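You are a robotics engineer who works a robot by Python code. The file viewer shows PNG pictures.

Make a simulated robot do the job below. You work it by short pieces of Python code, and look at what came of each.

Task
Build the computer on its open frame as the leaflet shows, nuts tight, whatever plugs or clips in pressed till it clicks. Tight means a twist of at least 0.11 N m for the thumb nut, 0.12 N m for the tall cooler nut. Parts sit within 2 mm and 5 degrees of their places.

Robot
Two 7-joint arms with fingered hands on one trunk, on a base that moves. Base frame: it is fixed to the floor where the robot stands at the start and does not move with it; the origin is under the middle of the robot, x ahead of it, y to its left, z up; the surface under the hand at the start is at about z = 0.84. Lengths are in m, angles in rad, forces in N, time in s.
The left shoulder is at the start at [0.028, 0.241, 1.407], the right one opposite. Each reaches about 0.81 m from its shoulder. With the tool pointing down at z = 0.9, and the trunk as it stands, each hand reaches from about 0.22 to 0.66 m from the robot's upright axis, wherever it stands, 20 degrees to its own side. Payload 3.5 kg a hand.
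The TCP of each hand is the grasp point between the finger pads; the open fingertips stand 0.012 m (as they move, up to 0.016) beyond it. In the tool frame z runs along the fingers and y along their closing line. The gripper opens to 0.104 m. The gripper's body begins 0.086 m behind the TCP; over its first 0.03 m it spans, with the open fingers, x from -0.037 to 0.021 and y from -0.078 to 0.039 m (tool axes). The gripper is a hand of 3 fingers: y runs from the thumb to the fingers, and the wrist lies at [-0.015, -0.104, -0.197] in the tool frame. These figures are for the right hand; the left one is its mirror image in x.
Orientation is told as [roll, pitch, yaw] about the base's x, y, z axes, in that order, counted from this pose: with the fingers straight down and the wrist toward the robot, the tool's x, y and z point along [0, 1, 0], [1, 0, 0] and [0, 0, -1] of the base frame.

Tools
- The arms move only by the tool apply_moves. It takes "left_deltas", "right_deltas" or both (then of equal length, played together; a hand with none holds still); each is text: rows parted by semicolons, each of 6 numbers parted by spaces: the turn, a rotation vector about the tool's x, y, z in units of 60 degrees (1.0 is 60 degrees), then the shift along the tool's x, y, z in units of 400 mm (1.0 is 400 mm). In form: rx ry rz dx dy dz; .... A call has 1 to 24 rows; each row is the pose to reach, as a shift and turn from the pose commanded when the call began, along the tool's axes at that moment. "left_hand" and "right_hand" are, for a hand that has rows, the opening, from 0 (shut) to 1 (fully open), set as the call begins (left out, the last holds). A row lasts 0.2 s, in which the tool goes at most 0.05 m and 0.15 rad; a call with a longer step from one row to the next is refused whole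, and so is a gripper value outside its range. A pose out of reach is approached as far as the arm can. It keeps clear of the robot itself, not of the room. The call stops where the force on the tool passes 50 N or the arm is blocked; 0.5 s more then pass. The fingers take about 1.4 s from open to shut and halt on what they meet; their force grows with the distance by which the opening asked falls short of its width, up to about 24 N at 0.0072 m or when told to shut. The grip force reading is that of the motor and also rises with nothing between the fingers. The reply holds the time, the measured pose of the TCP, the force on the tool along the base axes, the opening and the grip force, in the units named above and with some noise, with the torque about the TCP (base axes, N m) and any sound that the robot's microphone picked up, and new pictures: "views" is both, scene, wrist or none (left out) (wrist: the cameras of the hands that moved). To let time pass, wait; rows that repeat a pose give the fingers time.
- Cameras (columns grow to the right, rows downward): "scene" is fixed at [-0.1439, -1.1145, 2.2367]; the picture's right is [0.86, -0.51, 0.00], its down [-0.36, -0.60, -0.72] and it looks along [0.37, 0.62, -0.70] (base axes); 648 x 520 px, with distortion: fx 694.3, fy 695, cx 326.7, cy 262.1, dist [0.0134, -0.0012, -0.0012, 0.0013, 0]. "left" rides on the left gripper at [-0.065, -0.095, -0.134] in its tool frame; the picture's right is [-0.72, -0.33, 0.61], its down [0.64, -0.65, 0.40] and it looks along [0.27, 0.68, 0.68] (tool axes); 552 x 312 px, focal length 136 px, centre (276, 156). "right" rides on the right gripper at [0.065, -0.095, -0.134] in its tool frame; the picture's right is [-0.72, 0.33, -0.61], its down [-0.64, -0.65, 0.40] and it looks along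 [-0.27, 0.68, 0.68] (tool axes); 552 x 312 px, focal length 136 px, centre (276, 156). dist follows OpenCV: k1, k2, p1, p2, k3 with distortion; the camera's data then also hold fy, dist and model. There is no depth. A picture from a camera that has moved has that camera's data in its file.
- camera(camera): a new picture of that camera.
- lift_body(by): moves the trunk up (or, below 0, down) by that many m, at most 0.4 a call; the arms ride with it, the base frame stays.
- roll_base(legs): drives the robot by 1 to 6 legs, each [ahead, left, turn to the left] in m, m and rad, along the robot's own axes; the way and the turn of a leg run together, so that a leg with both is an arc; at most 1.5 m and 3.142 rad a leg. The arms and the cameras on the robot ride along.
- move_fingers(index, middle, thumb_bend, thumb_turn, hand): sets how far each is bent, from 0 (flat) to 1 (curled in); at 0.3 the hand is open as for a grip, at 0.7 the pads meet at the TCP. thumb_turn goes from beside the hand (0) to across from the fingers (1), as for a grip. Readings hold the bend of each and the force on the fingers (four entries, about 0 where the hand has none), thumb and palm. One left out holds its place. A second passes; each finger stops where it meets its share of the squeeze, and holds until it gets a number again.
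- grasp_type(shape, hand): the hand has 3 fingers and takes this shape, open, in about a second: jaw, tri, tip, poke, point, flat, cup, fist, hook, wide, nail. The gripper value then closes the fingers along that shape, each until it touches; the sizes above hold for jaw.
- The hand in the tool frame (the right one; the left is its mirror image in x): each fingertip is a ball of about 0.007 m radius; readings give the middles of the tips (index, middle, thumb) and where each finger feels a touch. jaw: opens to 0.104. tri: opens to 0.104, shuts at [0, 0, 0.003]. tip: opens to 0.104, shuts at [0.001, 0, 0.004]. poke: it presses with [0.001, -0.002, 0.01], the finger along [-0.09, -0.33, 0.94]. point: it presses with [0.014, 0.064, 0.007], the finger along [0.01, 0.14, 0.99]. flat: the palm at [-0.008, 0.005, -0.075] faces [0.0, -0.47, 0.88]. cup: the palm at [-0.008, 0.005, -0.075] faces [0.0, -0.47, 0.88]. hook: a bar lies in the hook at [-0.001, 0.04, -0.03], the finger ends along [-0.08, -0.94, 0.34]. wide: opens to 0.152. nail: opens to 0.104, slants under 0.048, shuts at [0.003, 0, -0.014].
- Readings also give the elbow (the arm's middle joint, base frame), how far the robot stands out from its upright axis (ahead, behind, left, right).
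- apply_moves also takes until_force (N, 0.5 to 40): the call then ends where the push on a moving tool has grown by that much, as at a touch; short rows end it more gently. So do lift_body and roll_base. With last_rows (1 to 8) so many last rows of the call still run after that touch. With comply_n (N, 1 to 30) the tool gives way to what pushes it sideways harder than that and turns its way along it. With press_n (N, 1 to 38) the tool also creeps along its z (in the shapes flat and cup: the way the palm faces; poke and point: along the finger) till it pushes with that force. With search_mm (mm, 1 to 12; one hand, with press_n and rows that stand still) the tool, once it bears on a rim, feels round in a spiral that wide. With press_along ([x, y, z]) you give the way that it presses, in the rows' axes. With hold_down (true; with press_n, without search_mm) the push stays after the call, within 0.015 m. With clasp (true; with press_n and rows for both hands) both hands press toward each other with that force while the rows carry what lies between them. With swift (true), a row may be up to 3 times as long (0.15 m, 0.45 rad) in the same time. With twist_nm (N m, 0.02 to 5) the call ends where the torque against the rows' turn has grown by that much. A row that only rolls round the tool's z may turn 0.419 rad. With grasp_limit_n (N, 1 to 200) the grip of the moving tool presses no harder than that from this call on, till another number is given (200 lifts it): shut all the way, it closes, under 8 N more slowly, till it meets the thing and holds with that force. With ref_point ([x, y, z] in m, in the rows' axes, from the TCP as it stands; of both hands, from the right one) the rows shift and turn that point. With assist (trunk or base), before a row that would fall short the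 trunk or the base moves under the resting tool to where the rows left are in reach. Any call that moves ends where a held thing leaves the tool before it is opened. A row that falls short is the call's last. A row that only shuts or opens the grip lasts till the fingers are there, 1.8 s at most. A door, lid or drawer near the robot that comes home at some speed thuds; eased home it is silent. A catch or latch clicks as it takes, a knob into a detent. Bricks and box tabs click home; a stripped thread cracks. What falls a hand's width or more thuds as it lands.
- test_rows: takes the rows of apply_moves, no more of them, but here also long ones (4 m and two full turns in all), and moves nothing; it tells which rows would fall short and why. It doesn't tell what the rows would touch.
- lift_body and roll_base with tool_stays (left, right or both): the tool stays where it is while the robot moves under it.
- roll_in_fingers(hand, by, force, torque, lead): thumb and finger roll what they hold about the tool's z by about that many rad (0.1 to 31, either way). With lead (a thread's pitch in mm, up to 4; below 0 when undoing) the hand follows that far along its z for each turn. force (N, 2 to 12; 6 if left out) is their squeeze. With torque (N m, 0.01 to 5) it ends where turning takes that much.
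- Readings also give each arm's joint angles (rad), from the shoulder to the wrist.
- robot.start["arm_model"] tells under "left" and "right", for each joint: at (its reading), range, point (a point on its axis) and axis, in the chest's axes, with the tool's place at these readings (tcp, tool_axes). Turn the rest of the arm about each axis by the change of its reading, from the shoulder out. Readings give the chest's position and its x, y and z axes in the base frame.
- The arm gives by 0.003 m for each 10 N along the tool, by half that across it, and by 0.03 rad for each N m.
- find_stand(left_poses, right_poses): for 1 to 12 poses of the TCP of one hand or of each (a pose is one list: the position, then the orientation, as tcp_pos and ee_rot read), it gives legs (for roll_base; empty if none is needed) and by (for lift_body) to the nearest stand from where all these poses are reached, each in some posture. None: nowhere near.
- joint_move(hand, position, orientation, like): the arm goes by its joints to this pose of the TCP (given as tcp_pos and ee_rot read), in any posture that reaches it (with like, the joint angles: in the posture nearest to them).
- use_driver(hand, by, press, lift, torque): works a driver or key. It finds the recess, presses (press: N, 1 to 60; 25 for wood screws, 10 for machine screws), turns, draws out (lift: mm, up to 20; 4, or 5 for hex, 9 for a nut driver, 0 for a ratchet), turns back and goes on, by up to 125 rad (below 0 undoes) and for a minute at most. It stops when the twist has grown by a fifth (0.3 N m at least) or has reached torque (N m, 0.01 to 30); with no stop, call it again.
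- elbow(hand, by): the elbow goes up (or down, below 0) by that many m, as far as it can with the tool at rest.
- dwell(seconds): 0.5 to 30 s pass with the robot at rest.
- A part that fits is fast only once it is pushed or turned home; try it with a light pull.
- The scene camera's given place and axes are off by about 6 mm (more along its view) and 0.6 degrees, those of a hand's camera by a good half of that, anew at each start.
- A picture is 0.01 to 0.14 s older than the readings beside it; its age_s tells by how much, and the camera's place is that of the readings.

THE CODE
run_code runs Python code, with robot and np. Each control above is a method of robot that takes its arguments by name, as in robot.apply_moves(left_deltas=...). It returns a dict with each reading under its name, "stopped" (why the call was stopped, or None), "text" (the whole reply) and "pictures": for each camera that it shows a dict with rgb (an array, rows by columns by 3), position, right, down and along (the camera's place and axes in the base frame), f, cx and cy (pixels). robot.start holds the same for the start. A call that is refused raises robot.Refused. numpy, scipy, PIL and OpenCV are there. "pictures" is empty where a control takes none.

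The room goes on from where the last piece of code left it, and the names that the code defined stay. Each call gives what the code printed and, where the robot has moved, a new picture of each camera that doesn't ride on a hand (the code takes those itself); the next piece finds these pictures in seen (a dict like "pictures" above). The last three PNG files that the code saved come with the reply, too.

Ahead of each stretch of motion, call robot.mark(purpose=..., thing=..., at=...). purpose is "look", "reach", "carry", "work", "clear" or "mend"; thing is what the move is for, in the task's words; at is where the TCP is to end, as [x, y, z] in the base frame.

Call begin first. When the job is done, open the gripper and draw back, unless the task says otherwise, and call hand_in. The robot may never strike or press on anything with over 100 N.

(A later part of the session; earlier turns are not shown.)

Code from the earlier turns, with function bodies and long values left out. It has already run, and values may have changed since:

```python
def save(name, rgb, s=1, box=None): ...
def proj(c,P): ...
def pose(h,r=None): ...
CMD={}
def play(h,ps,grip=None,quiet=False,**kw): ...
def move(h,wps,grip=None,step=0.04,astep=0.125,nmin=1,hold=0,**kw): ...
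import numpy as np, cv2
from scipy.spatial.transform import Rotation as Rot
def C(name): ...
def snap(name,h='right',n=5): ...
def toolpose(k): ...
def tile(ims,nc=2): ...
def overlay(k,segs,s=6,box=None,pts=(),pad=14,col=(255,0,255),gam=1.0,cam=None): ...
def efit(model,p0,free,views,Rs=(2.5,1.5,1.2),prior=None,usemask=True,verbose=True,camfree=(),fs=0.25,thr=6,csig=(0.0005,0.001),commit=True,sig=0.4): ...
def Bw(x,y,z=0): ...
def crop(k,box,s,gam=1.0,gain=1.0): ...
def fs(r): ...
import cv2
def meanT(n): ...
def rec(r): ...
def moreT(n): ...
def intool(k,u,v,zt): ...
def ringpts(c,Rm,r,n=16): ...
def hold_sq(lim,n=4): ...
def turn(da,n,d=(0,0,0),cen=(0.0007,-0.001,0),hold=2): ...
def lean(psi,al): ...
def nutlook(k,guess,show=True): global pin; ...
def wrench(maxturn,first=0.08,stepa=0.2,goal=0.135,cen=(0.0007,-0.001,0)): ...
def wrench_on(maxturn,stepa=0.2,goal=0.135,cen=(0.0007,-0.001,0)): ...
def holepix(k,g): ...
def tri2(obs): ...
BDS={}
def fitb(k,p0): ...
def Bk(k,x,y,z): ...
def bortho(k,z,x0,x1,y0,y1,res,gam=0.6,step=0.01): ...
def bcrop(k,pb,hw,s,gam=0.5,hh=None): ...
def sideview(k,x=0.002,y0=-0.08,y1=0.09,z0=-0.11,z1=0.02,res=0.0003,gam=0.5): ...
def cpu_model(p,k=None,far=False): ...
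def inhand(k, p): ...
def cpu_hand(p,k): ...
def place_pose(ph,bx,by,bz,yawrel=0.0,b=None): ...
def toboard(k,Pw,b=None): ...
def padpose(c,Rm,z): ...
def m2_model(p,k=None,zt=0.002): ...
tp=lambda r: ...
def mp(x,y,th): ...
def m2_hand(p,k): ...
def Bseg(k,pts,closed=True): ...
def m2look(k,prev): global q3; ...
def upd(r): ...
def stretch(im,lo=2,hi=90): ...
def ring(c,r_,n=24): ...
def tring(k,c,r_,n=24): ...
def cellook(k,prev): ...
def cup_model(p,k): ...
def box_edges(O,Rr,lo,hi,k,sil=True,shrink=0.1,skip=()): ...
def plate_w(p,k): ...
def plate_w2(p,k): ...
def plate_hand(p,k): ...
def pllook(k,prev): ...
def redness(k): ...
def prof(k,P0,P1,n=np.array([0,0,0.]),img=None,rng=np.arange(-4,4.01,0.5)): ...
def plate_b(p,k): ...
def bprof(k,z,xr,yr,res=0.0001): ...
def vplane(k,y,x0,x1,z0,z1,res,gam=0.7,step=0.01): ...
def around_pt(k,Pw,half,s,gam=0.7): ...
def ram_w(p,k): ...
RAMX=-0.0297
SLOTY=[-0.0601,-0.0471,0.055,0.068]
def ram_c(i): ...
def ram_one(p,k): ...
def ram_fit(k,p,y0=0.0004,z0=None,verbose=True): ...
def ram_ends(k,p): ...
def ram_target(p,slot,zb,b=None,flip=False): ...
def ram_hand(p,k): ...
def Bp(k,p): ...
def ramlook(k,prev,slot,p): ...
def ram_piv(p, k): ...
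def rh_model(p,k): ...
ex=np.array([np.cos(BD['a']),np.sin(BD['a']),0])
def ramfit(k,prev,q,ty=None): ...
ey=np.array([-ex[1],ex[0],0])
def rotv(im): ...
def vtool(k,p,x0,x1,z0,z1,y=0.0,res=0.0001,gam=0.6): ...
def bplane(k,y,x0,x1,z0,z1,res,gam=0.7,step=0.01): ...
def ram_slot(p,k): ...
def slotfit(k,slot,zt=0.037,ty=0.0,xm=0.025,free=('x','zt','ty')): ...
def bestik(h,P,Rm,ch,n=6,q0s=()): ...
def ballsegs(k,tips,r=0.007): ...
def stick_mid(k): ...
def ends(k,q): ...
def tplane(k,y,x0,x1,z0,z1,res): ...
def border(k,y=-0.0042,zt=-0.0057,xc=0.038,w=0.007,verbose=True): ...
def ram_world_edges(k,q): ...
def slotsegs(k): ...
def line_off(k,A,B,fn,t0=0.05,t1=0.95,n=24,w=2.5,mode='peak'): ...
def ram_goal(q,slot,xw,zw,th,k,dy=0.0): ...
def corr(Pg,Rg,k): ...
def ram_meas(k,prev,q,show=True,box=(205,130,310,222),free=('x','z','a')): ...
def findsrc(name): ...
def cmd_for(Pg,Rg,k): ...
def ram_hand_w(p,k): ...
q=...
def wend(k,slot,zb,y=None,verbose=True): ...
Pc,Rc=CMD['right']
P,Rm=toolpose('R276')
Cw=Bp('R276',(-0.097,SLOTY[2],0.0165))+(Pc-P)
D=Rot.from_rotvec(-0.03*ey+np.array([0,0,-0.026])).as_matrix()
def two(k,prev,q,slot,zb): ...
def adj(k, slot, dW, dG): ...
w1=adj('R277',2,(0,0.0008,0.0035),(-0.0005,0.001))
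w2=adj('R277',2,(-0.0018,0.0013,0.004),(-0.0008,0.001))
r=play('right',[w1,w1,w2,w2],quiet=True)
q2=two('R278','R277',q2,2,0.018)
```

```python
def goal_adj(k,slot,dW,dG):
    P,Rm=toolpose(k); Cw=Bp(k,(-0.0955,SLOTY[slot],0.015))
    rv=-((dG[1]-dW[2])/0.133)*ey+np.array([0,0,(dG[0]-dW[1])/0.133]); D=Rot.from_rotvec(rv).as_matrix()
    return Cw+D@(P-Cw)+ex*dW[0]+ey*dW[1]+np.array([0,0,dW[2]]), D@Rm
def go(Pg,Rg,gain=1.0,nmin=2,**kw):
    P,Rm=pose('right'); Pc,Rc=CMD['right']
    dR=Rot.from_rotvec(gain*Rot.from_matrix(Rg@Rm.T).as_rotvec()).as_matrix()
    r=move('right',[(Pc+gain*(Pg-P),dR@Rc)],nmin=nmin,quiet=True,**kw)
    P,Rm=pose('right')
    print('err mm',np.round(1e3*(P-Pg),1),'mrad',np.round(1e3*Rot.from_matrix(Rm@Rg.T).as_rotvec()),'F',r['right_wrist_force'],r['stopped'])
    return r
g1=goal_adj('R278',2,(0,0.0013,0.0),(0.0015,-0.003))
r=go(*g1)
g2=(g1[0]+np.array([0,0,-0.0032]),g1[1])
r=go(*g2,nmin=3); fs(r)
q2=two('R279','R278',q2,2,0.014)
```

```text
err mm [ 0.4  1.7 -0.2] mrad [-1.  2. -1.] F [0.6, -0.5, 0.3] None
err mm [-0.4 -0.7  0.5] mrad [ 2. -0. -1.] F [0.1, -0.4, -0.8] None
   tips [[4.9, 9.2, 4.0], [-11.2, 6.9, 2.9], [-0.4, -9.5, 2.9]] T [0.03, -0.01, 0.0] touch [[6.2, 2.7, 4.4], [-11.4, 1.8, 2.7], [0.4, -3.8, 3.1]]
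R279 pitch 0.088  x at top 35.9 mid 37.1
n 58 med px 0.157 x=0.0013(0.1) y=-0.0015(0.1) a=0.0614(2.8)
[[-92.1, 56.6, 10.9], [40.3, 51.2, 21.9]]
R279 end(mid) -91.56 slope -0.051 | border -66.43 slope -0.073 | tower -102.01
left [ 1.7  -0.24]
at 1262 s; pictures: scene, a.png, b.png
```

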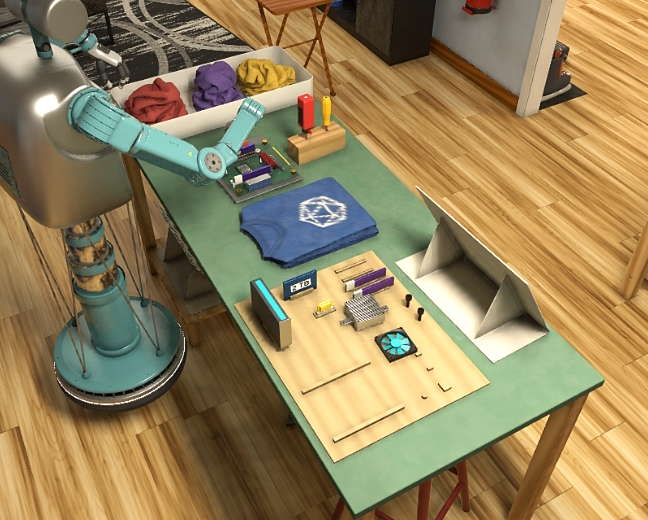

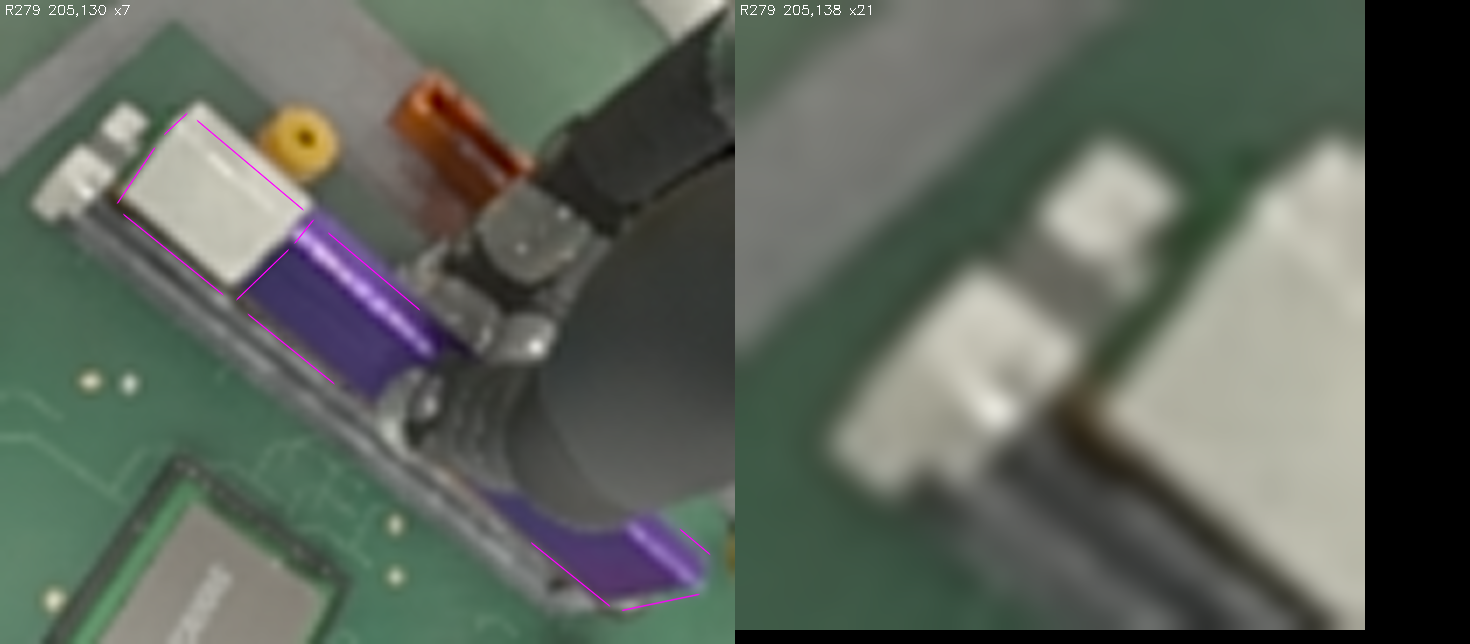

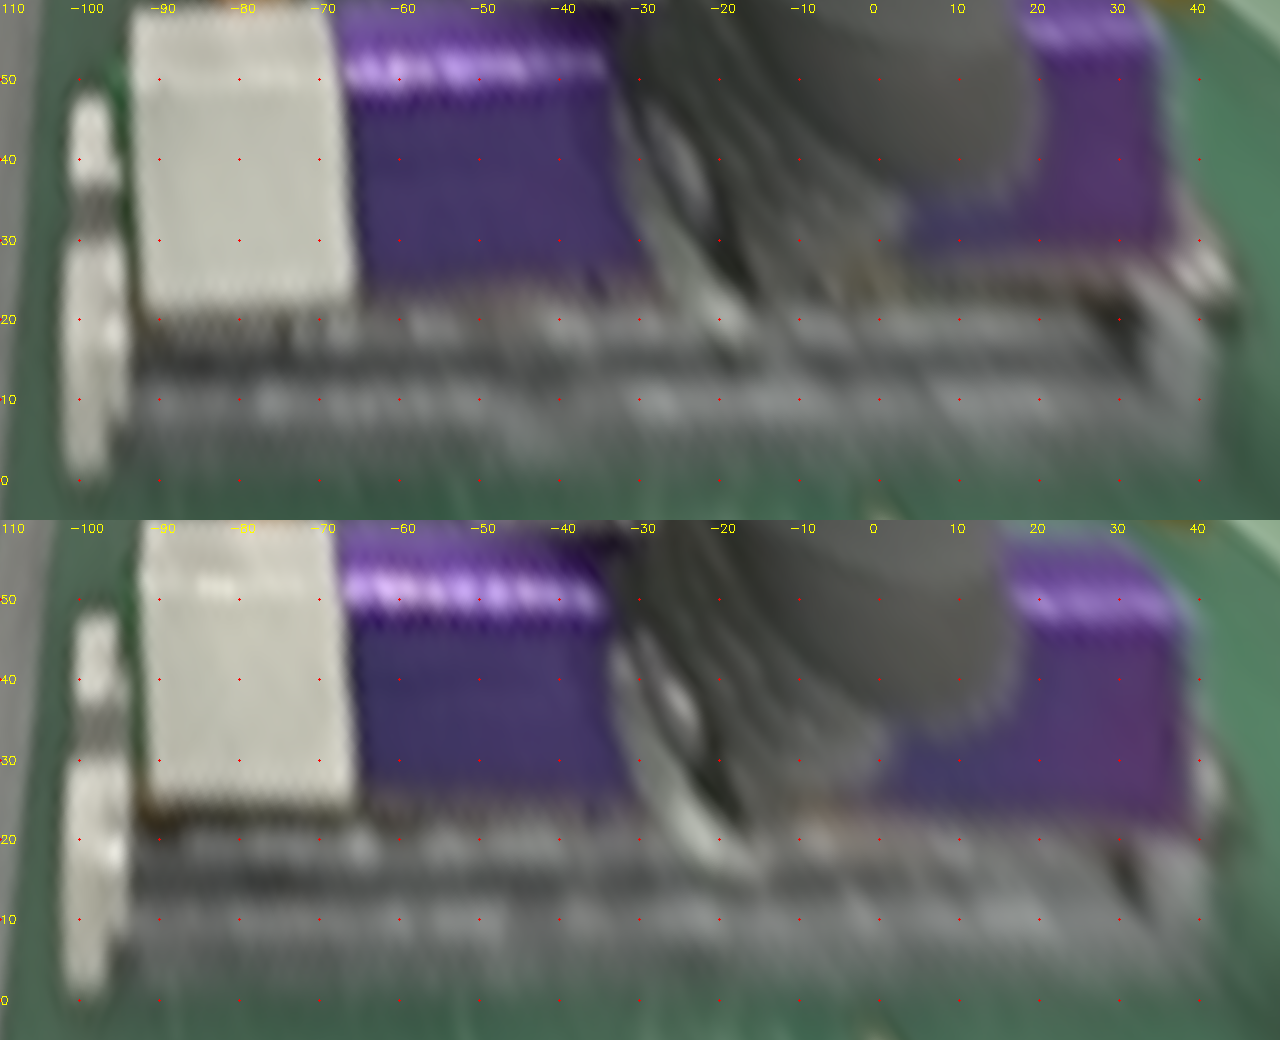

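```python
robot.mark(purpose="mend",thing="memory stick",at=list(Bw(RAMX,SLOTY[2],0.05)))
def app(k,slot,verbose=True):
    y=SLOTY[slot]-0.0034
    O=Bp(k,(0,0,0)); A=np.array([Bp(k,(1,0,0))-O,Bp(k,(0,1,0))-O,Bp(k,(0,0,1))-O]); rgb=np.asarray(C(k)['rgb']).astype(np.float32)
    def patch(xs,zs):
        X,Z=np.meshgrid(xs,zs); u=proj(C(k),np.stack([X,np.full_like(X,y),Z],-1).reshape(-1,3)@A+O).reshape(X.shape+(2,)).astype(np.float32)
        return cv2.remap(rgb,u[...,0],u[...,1],cv2.INTER_CUBIC)
    def edge(s,g,sg):
        d=np.clip(sg*np.gradient(g),0,None); i=d.argmax(); d=np.clip(d-0.5*d.max(),0,None); d[np.abs(np.arange(len(d))-i)>20]=0
        return (d*s).sum()/d.sum()
    zs=np.arange(0.004,0.04,0.0001); zb=edge(zs,patch(np.arange(-0.089,-0.083,0.0005),zs)[...,1].mean(1),1)
    zs=np.arange(zb+0.028,zb+0.048,0.0001); zt=edge(zs,patch(np.arange(-0.089,-0.083,0.0005),zs)[...,2].mean(1),-1)
    xs=np.arange(-0.0975,-0.087,0.0001); xe=edge(xs,patch(xs,np.arange(zb+0.002,zb+0.009,0.0005))[...,1].mean(0),1)
    xs=np.arange(-0.074,-0.06,0.0001); xb=edge(xs,patch(xs,np.arange(zb+0.004,zb+0.014,0.0005))[...,1].mean(0),-1)
    pur=lambda im: im[...,2]-im[...,1]
    zs=np.arange(0.004,0.045,0.0001); zg=edge(zs,pur(patch(np.arange(0.016,0.025,0.0005),zs)).mean(1),1)
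    xs=np.arange(0.022,0.046,0.0001); xg=edge(xs,pur(patch(xs,np.arange(zg+0.004,zg+0.014,0.0005))).mean(0),-1)
    o=np.array([zb,zt,xe,xb,zg,xg])*1e3
    if verbose: print(k,'white bottom %.1f top %.1f end %.1f border %.1f | grey bottom %.1f end %.1f'%tuple(o),' len %.1f'%(o[5]-o[3]),' tcp',np.round(toboard(k,toolpose(k)[0])*1e3,1))
    return o
for k in ['R253','R254','R255','R256','R257','R258','R259','R260','R262','R265','R266','R268']:
    if k in BDS: app(k,0)
for k in ['R273','R275','R276','R277','R278','R279']: app(k,2)
g=goal_adj('R279',2,(-0.001,-0.001,0.006),(0.002,0.011))
r=go(g[0]+np.array([0,0,0.0]),g[1],nmin=3); fs(r)
snap('R280'); fitb('R280',BDS['R279']); snap('L280',h='left'); app('R280',2)
save('b.png',tile([bplane(kk,SLOTY[2]-0.0034,-0.11,0.05,-0.005,0.07,0.000125) for kk in ('R279','R280')],1))
save('a.png',tile([crop('L279',(292,62,330,92),20,gam=0.7),crop('L280',(292,62,330,92),20,gam=0.7)]))
```

```text
R253 white bottom 26.7 top 64.4 end -93.4 border -67.4 | grey bottom 27.8 end 32.9  len 100.4  tcp [-28.8 -60.3  48.6]
R254 white bottom 21.0 top 58.3 end -95.5 border -68.9 | grey bottom 12.2 end 30.0  len 98.9  tcp [-29.7 -61.3  39. ]
R255 white bottom 21.0 top 57.6 end -92.7 border -66.0 | grey bottom 12.7 end 33.1  len 99.1  tcp [-26.8 -61.5  38.5]
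R256 white bottom 21.0 top 57.6 end -92.7 border -66.0 | grey bottom 12.3 end 33.1  len 99.1  tcp [-26.8 -61.5  38.5]
R257 white bottom 21.4 top 58.4 end -92.6 border -66.1 | grey bottom 13.0 end 32.9  len 99.0  tcp [-26.4 -61.   38.9]
R258 white bottom 23.3 top 60.9 end -93.1 border -66.4 | grey bottom 24.4 end 34.3  len 100.7  tcp [-28.2 -61.4  47.2]
R259 white bottom 19.0 top 55.7 end -93.8 border -68.1 | grey bottom 24.1 end 32.7  len 100.8  tcp [-29.6 -60.7  42.8]
R260 white bottom 18.9 top 55.7 end -93.8 border -68.1 | grey bottom 23.6 end 32.7  len 100.8  tcp [-29.6 -60.7  42.8]
R262 white bottom 11.8 top 49.4 end -93.2 border -68.6 | grey bottom 20.6 end 31.0  len 99.6  tcp [-30.3 -59.8  36.6]
R265 white bottom 10.4 top 47.5 end -93.3 border -68.5 | grey bottom 18.1 end 31.2  len 99.8  tcp [-30.8 -60.6  33.8]
R266 white bottom 10.3 top 48.1 end -93.1 border -68.2 | grey bottom 17.7 end 30.2  len 98.5  tcp [-30.5 -60.5  33.8]
R268 white bottom 9.5 top 48.1 end -92.7 border -67.4 | grey bottom 10.0 end 32.4  len 99.8  tcp [ 14.2 -59.9  44.3]
R273 white bottom 34.9 top 71.4 end -92.8 border -67.9 | grey bottom 27.6 end 39.1  len 107.0  tcp [-28.7  55.5  52.5]
R275 white bottom 24.5 top 62.2 end -93.1 border -67.4 | grey bottom 32.8 end 31.9  len 99.3  tcp [-29.6  55.9  50. ]
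R276 white bottom 20.9 top 58.9 end -94.5 border -68.3 | grey bottom 29.4 end 28.0  len 96.3  tcp [-30.2  57.   44.6]
R277 white bottom 16.6 top 54.7 end -90.7 border -64.5 | grey bottom 29.6 end 33.5  len 98.0  tcp [-27.2  55.3  45.1]
R278 white bottom 21.6 top 59.0 end -92.3 border -66.2 | grey bottom 28.3 end 37.1  len 103.3  tcp [-28.4  54.3  48.3]
R279 white bottom 25.5 top 60.6 end -91.3 border -66.2 | grey bottom 22.9 end 38.9  len 105.2  tcp [-27.4  55.6  44.3]
err mm [ 0.3 -1.4 -0.3] mrad [0. 4. 3.] F [0.3, 0.9, 0.3] None
   tips [[4.9, 9.2, 4.0], [-11.2, 6.9, 2.9], [-0.4, -9.5, 2.9]] T [-0.01, -0.03, 0.01] touch [[6.5, 3.1, 3.3], [-11.3, 1.7, 3.2], [0.1, -4.2, 2.8]]
R280 white bottom 28.2 top 64.2 end -93.2 border -67.6 | grey bottom 33.5 end 36.2  len 103.9  tcp [-29.9  54.6  52.8]
at 1263 s; pictures: scene, b.png, a.png
```

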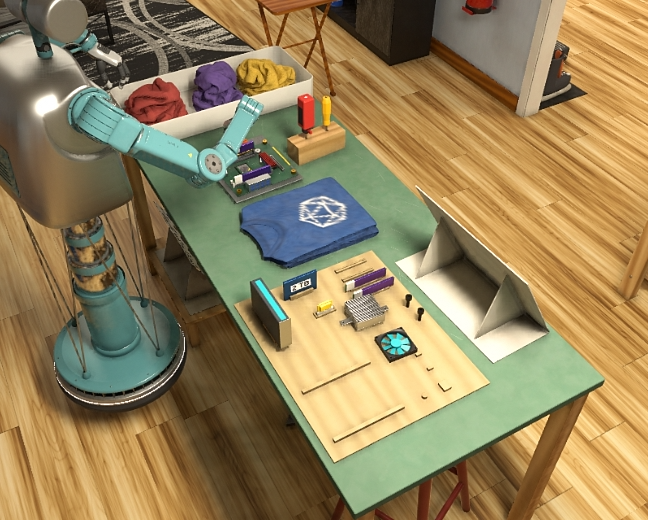

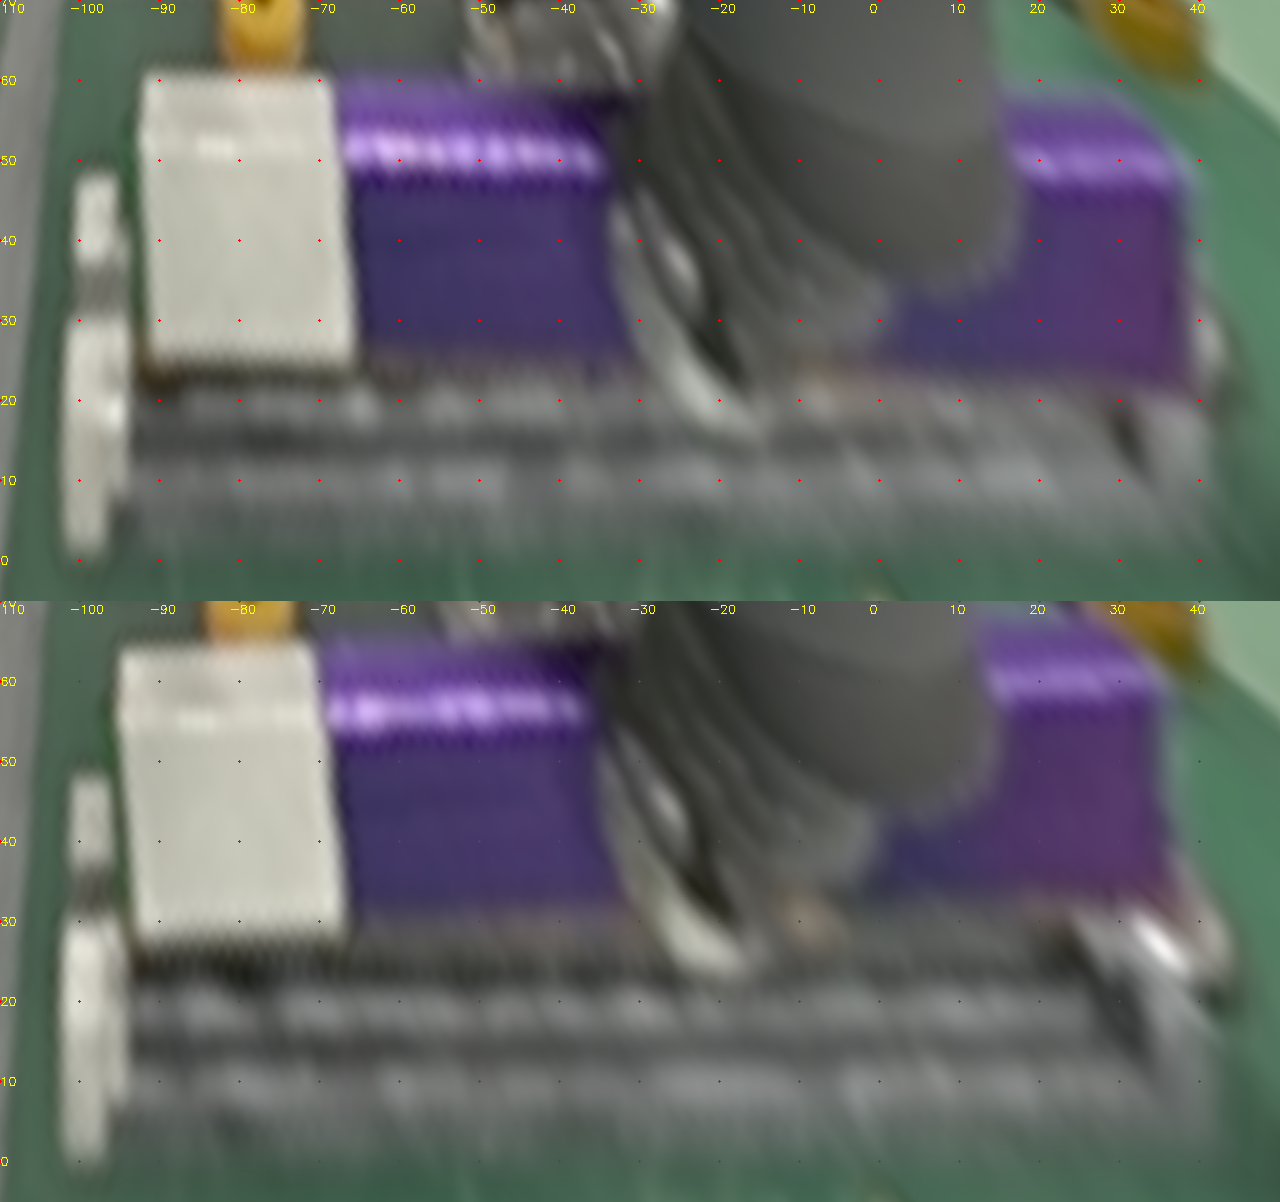

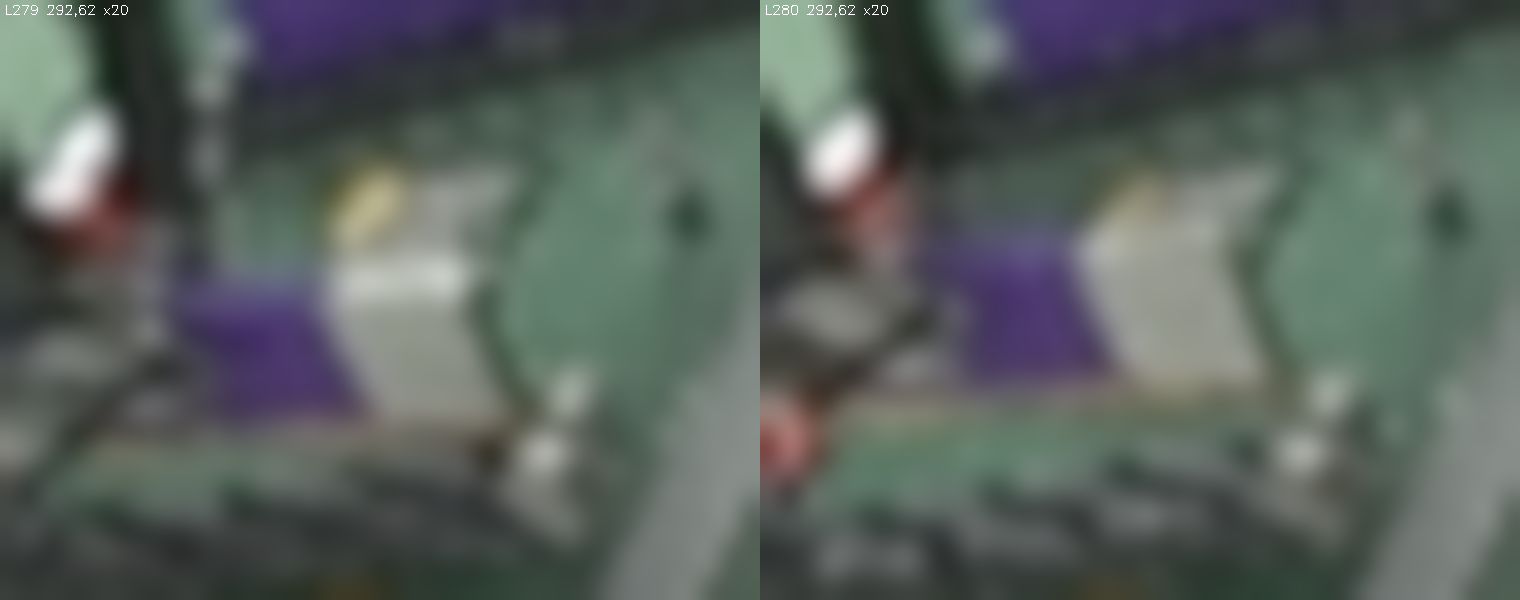

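```python
def lres(kl,k,slot):
    # left view: white section's lower edge against the tower's top, in mm along the picture's up
    A=Bp(k,(-0.091,SLOTY[slot]+0.0034,0.0217)); B=Bp(k,(-0.072,SLOTY[slot]+0.0034,0.0217))
    ts,o,nn=line_off(kl,A,B,lambda im: im[...,2],0,1,n=8,w=3.0,mode='rise')
    A=Bp(k,(-0.05,SLOTY[0]+0.0034,0.0095)); B=Bp(k,(0.025,SLOTY[0]+0.0034,0.0095))
    t2,o2,n2=line_off(kl,B,A,lambda im: im[...,2]-im[...,1],0,1,n=20,w=2.5,mode='fall')
    print(kl,'edge px %.2f ref %.2f'%(np.median(o),np.median(o2)),nn.round(2),n2.round(2)); return np.median(o),np.median(o2)
for n in ('275','276','277','278','279','280'): lres('L'+n,'R'+n,2)
robot.mark(purpose="carry",thing="memory stick",at=list(Bw(RAMX,SLOTY[2],0.048)))
g=goal_adj('R280',2,(0.0008,-0.0016,0.0),(0.0028,-0.007))
r=go(*g,nmin=3,hold=1); fs(r)
def rl(k,prev,slot):
    snap(k); fitb(k,BDS[prev]); kl='L'+k[1:]; snap(kl,h='left'); o=app(k,slot); lres(kl,k,slot)
    save('b.png',tile([bplane(kk,SLOTY[slot]-0.0034,-0.11,0.05,-0.005,0.065,0.000125) for kk in (prev,k)],1))
    save('a.png',tile([crop(k,(205,138,235,168),20,gam=0.8),crop(kl,(292,62,330,92),20,gam=0.7)])); return o
o=rl('R281','R280',2)
```

```text
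L275 edge px 0.95 ref 0.47 [-0.17 -0.99] [0.28 0.96]
L276 edge px 0.79 ref 0.59 [-0.17 -0.99] [0.28 0.96]
L277 edge px 0.40 ref 0.66 [-0.17 -0.99] [0.28 0.96]
L278 edge px 0.74 ref 0.62 [-0.17 -0.99] [0.28 0.96]
L279 edge px -1.34 ref 0.73 [-0.17 -0.99] [0.28 0.96]
L280 edge px 0.68 ref 0.57 [-0.17 -0.99] [0.28 0.96]
err mm [1.  0.2 2.1] mrad [ 1. -0. -3.] F [0.3, -0.1, 0.4] None
   tips [[4.9, 9.2, 4.0], [-11.2, 6.9, 2.9], [-0.4, -9.5, 2.9]] T [-0.01, -0.04, 0.01] touch [[4.8, 3.1, 5.0], [-10.6, 2.3, 2.3], [-0.5, -3.8, 2.7]]
R281 white bottom 26.0 top 62.8 end -90.6 border -64.6 | grey bottom 33.4 end 35.6  len 100.2  tcp [-26.5  55.   51.2]
L281 edge px 1.12 ref 0.47 [-0.17 -0.99] [0.28 0.96]
at 1264 s; pictures: scene, b.png, a.png
```

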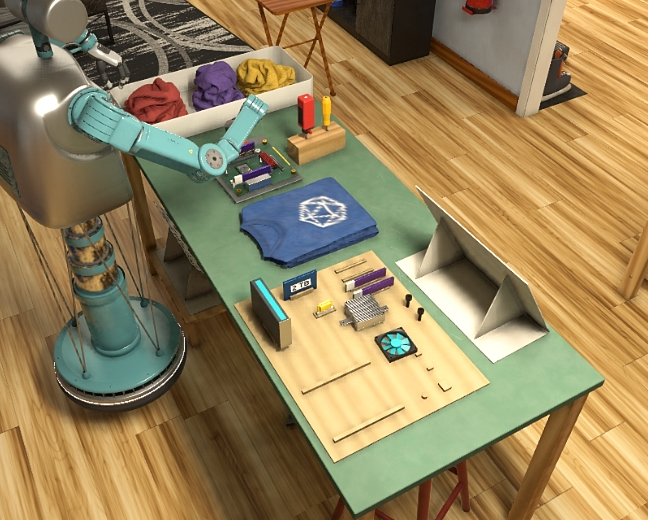

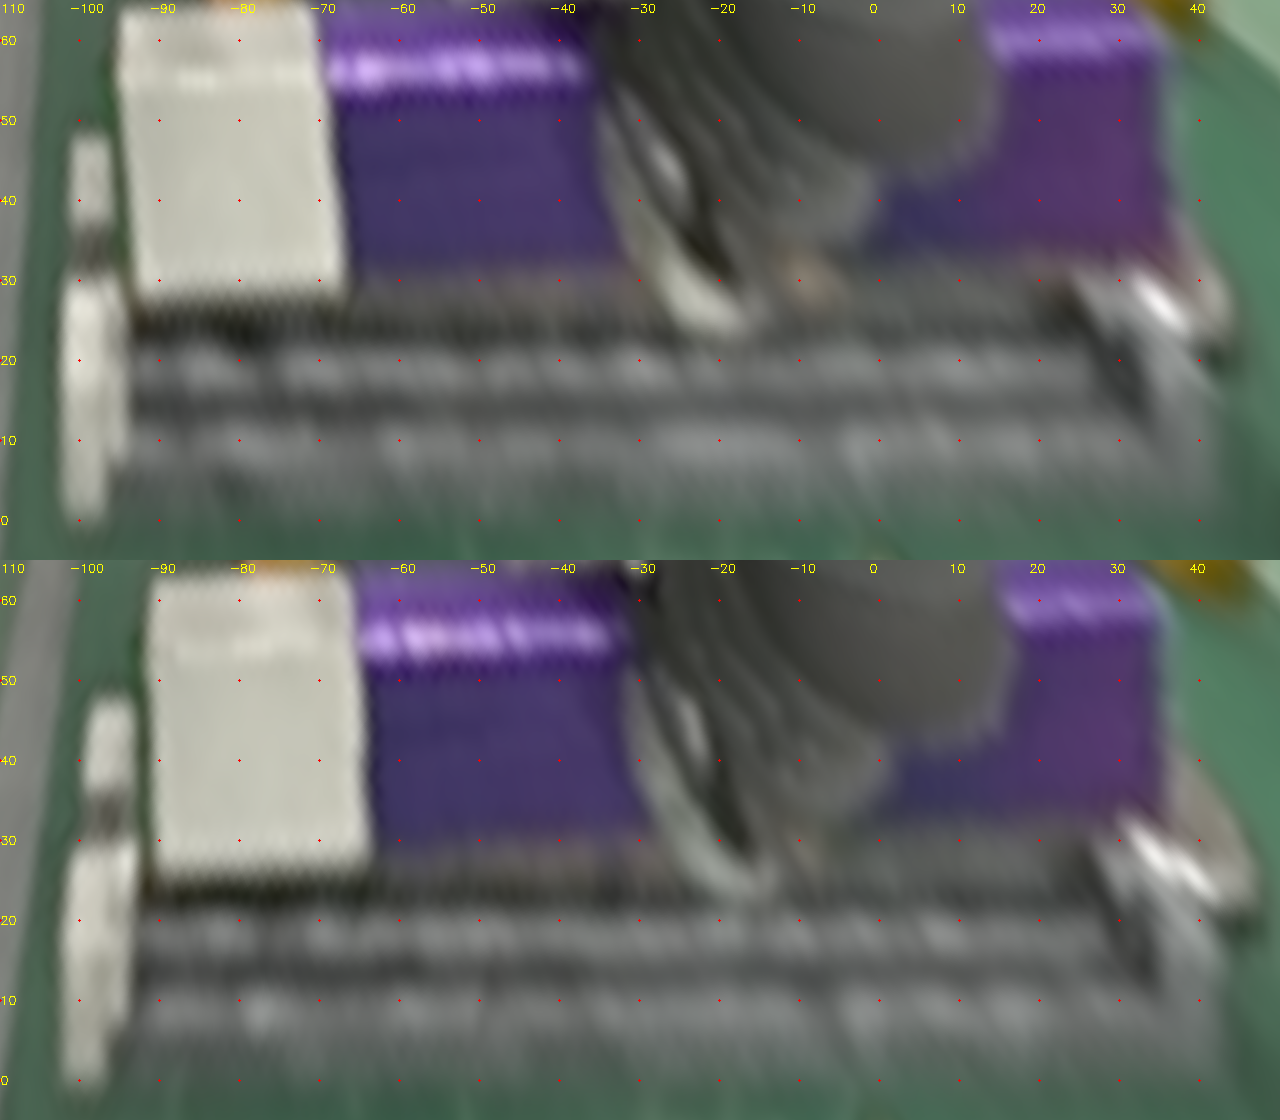

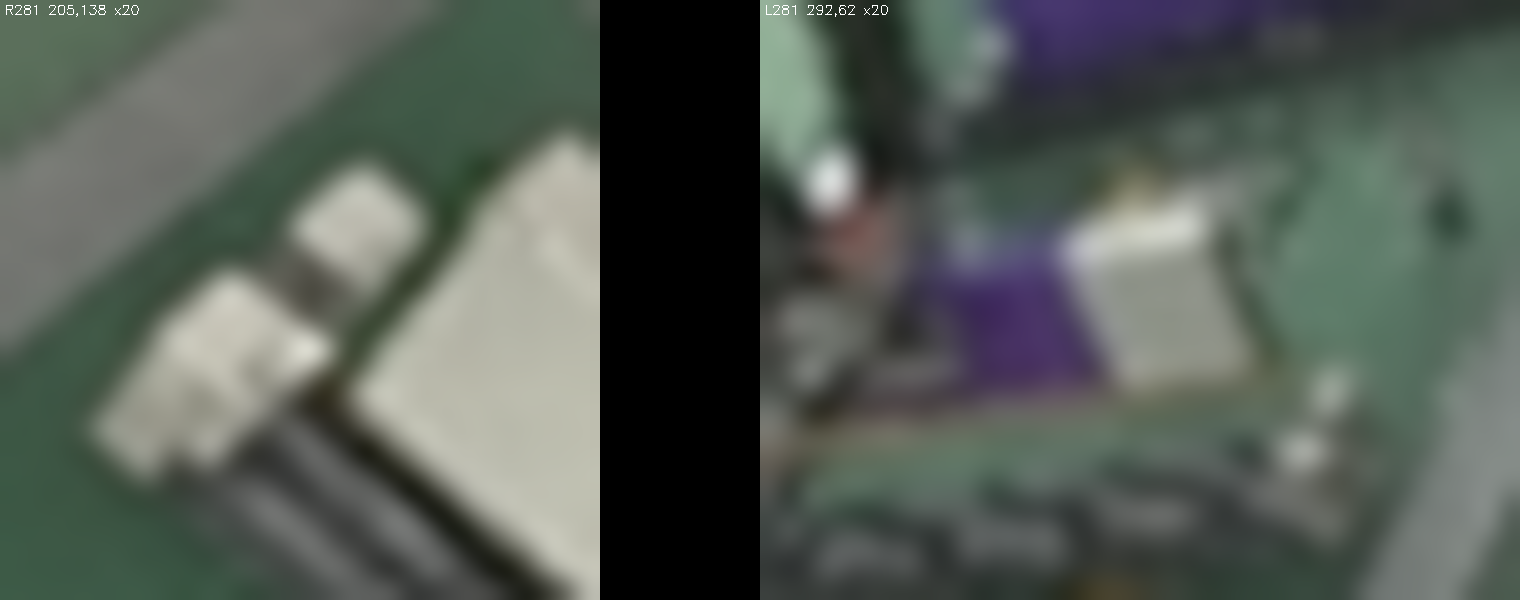

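```python
g1=goal_adj('R281',2,(-0.0014,0,-0.0015),(0,-0.0015))
r=go(*g1,nmin=2); fs(r)
g2=(g1[0]+np.array([0,0,-0.0042]),g1[1])
r=go(*g2,gain=0.85,nmin=3); fs(r)
o=rl('R282','R281',2)
```

```text
err mm [-1.1 -0.4 -0.5] mrad [-0. -0. -1.] F [0.0, -0.8, -1.0] None
   tips [[5.3, 7.0, 3.8], [-11.2, 6.9, 2.9], [-0.4, -9.5, 2.9]] T [0.0, 0.0, -0.01] touch [[6.7, 2.6, 4.2], [-10.6, 2.5, 3.1], [0.0, -4.6, 2.6]]
err mm [-0.9  2.  -0.8] mrad [ 0. -2. -0.] F [-0.9, -0.5, 0.2] None
   tips [[6.2, 7.6, 4.2], [-12.9, 7.8, 3.1], [-0.4, -9.5, 2.9]] T [0.0, 0.0, -0.03] touch [[6.0, 2.8, 4.4], [-12.0, 2.1, 3.5], [-0.2, -3.4, 3.1]]
R282 white bottom 24.6 top 60.3 end -92.9 border -67.3 | grey bottom 30.4 end 28.8  len 96.1  tcp [-28.4  57.5  44.3]
L282 edge px 0.08 ref 0.66 [-0.17 -0.99] [0.28 0.96]
at 1266 s; pictures: scene, b.png, a.png
```

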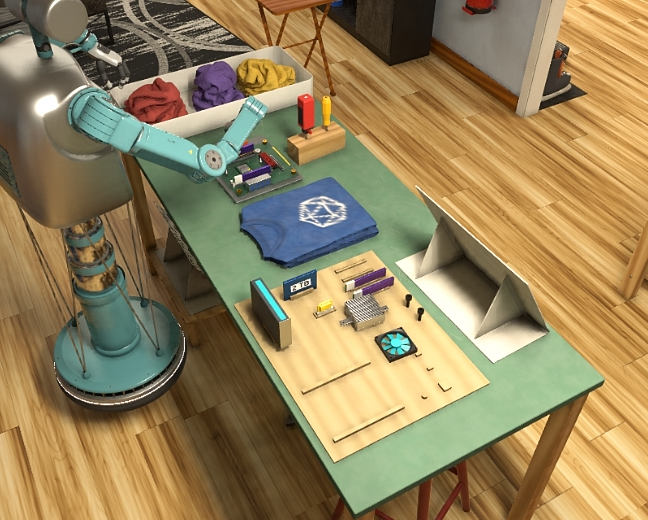

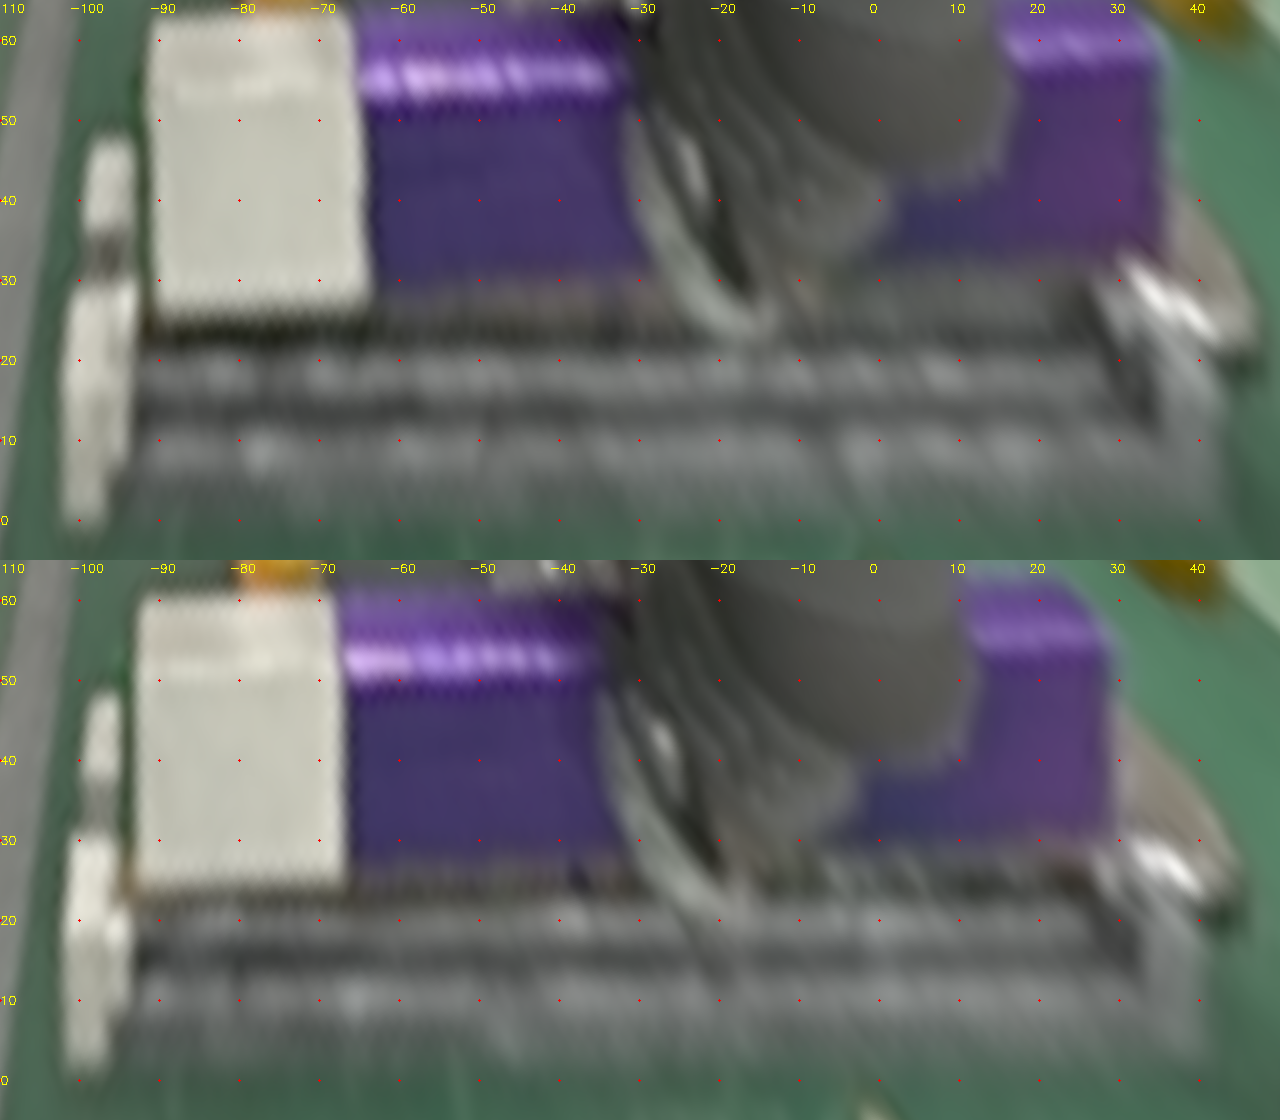

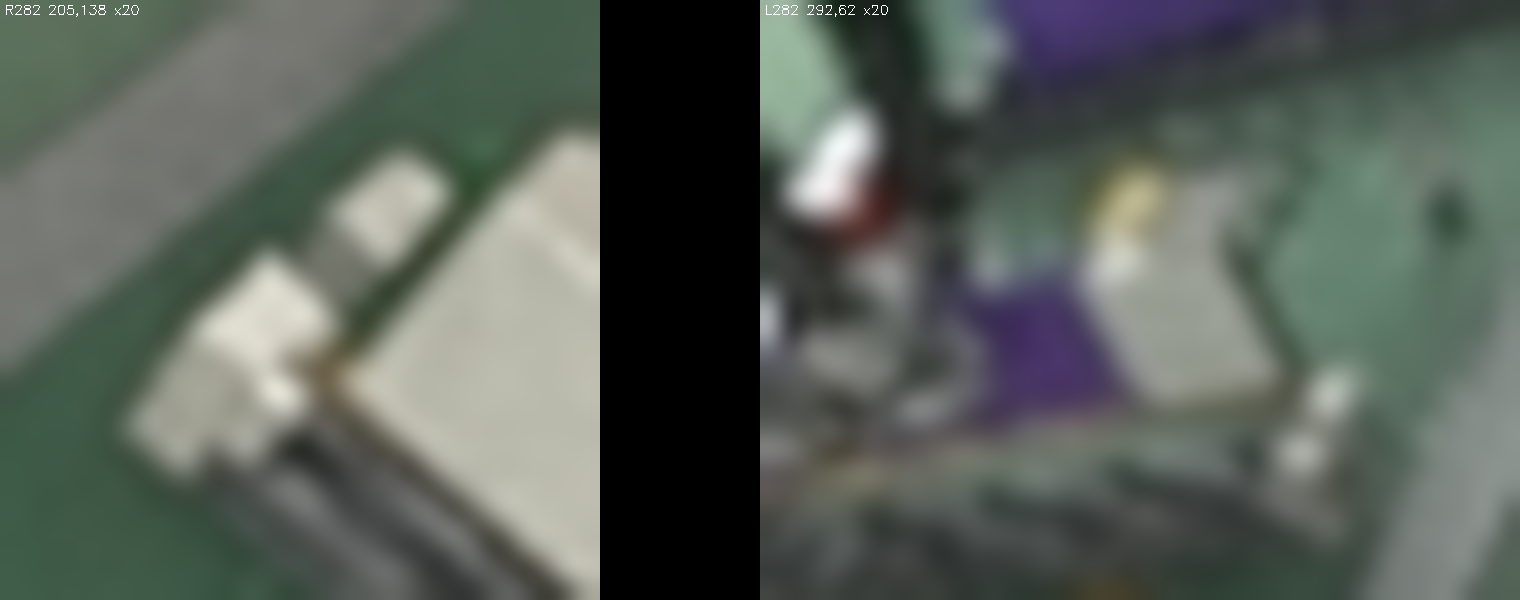

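```python
robot.mark(purpose="work",thing="memory stick",at=list(Bw(RAMX,SLOTY[2],0.043)))
g=goal_adj('R282',2,(0.0009,-0.003,-0.0007),(-0.0015,0.002))
r=go(*g,nmin=4); fs(r)
o=rl('R283','R282',2)
```

```text
err mm [ 1.9 -2.  -0.9] mrad [-4.  2. -3.] F [-0.6, 0.1, -0.5] None
   tips [[6.2, 7.6, 4.2], [-12.9, 7.8, 3.1], [-0.4, -9.5, 2.9]] T [-0.01, -0.03, 0.01] touch [[6.3, 2.5, 3.5], [-12.6, 2.2, 3.1], [-0.2, -4.5, 2.5]]
R283 white bottom 16.0 top 54.0 end -92.1 border -65.3 | grey bottom 25.3 end 34.5  len 99.8  tcp [-27.5  53.5  44.8]
L283 edge px 1.02 ref 0.70 [-0.17 -0.99] [0.28 0.96]
at 1267 s; pictures: scene, b.png, a.png
```

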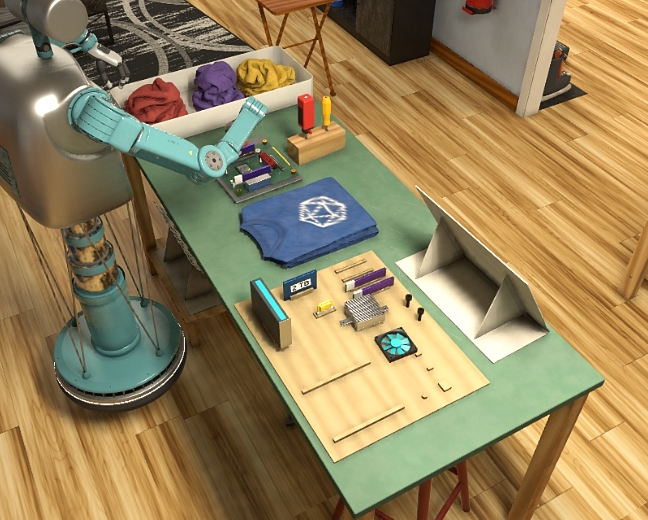

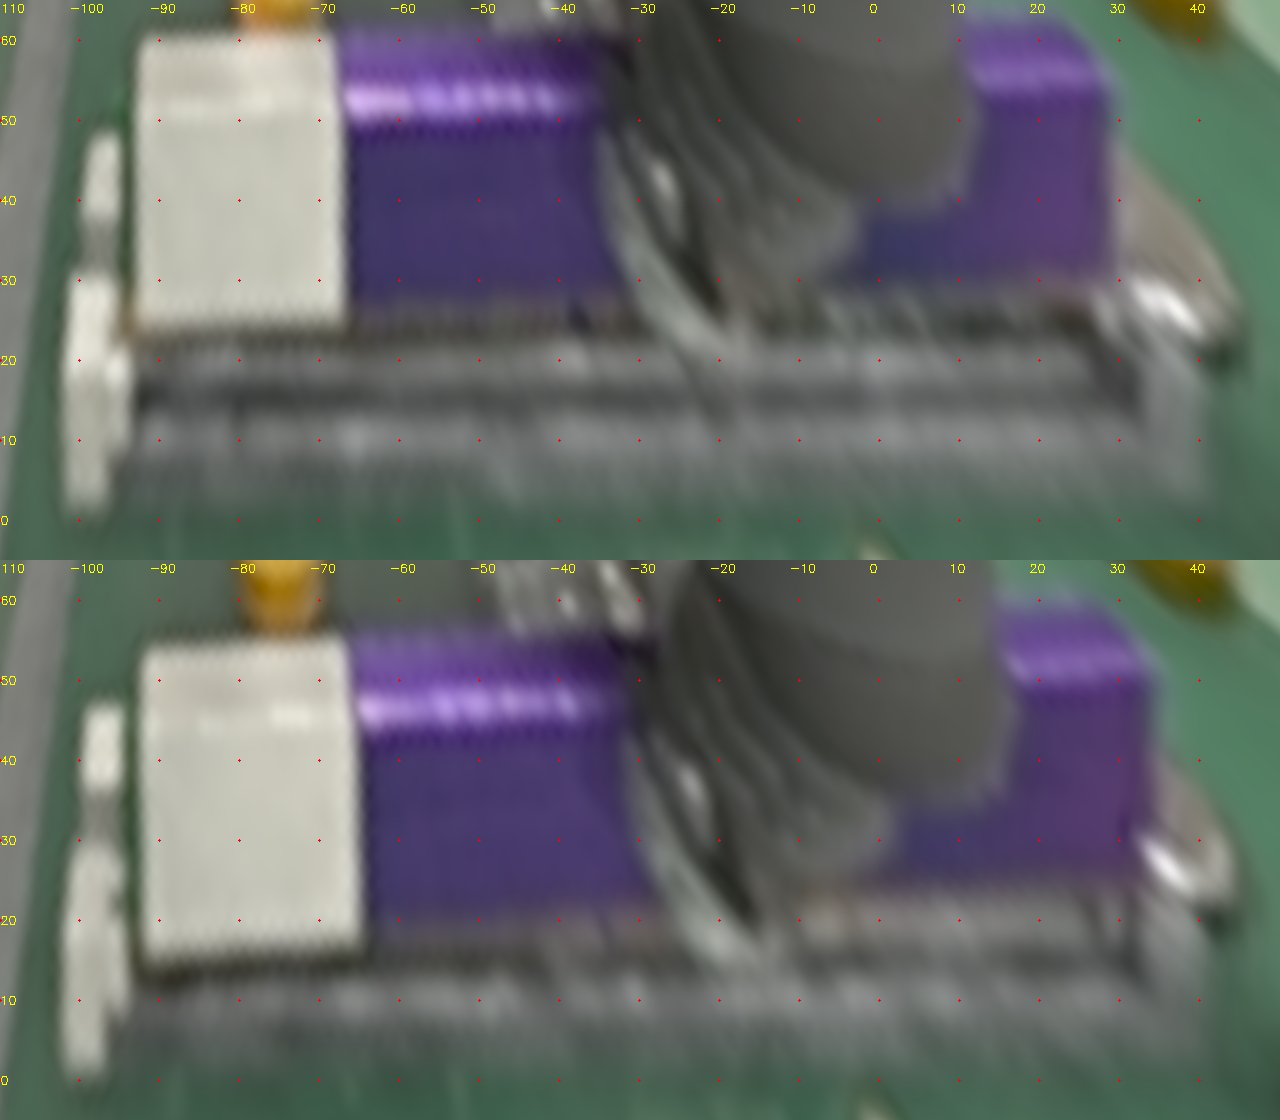

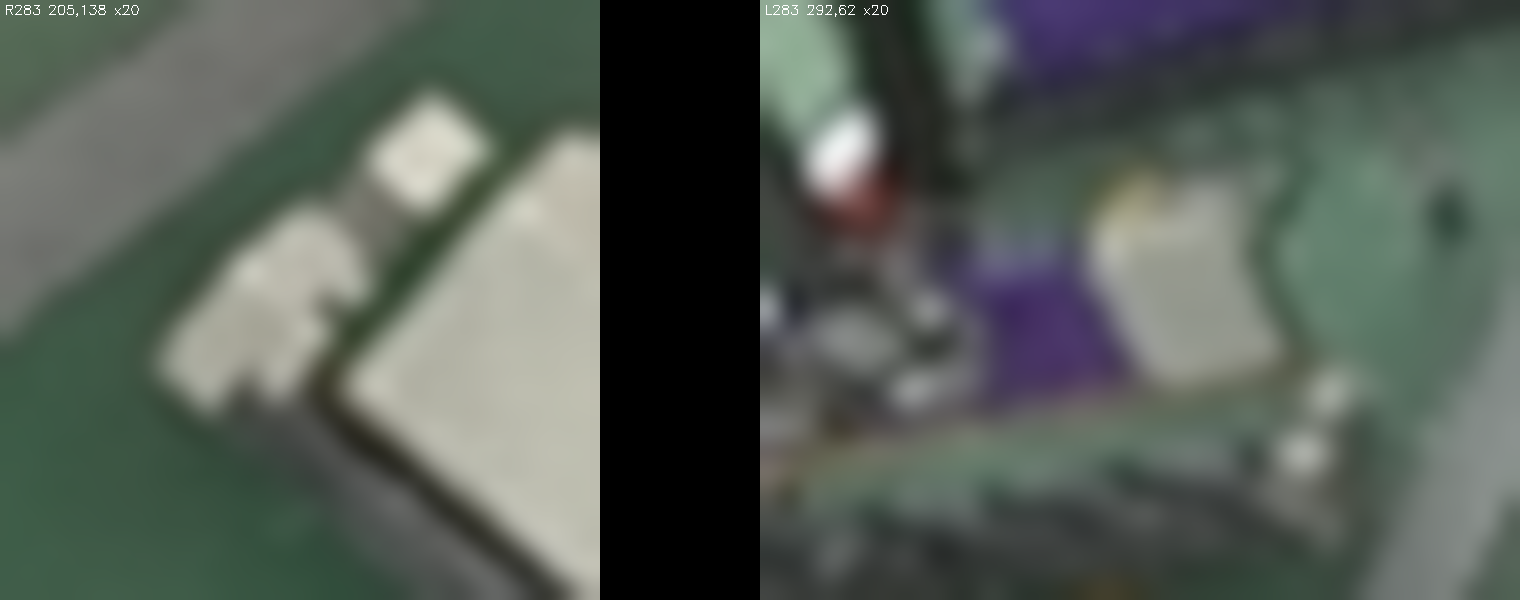

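```python
g=goal_adj('R283',2,(0.0004,0.0009,-0.0015),(0.0,0.0))
r=go(*g,nmin=2,hold=1); fs(r)
o=rl('R284','R283',2)
```

```text
err mm [-1.3  0.9  1.4] mrad [ 1. -0.  5.] F [-0.1, 0.0, -0.9] None
   tips [[6.2, 7.6, 4.2], [-12.9, 7.8, 3.1], [-0.4, -9.5, 2.9]] T [0.01, 0.03, 0.02] touch [[5.4, 2.5, 3.6], [-11.8, 1.8, 2.5], [-0.2, -4.3, 3.8]]
R284 white bottom 16.4 top 54.4 end -91.8 border -65.1 | grey bottom 26.8 end 34.4  len 99.6  tcp [-27.5  53.6  45.7]
L284 edge px 0.89 ref 0.55 [-0.17 -0.99] [0.28 0.96]
at 1268 s; pictures: scene, b.png, a.png
```

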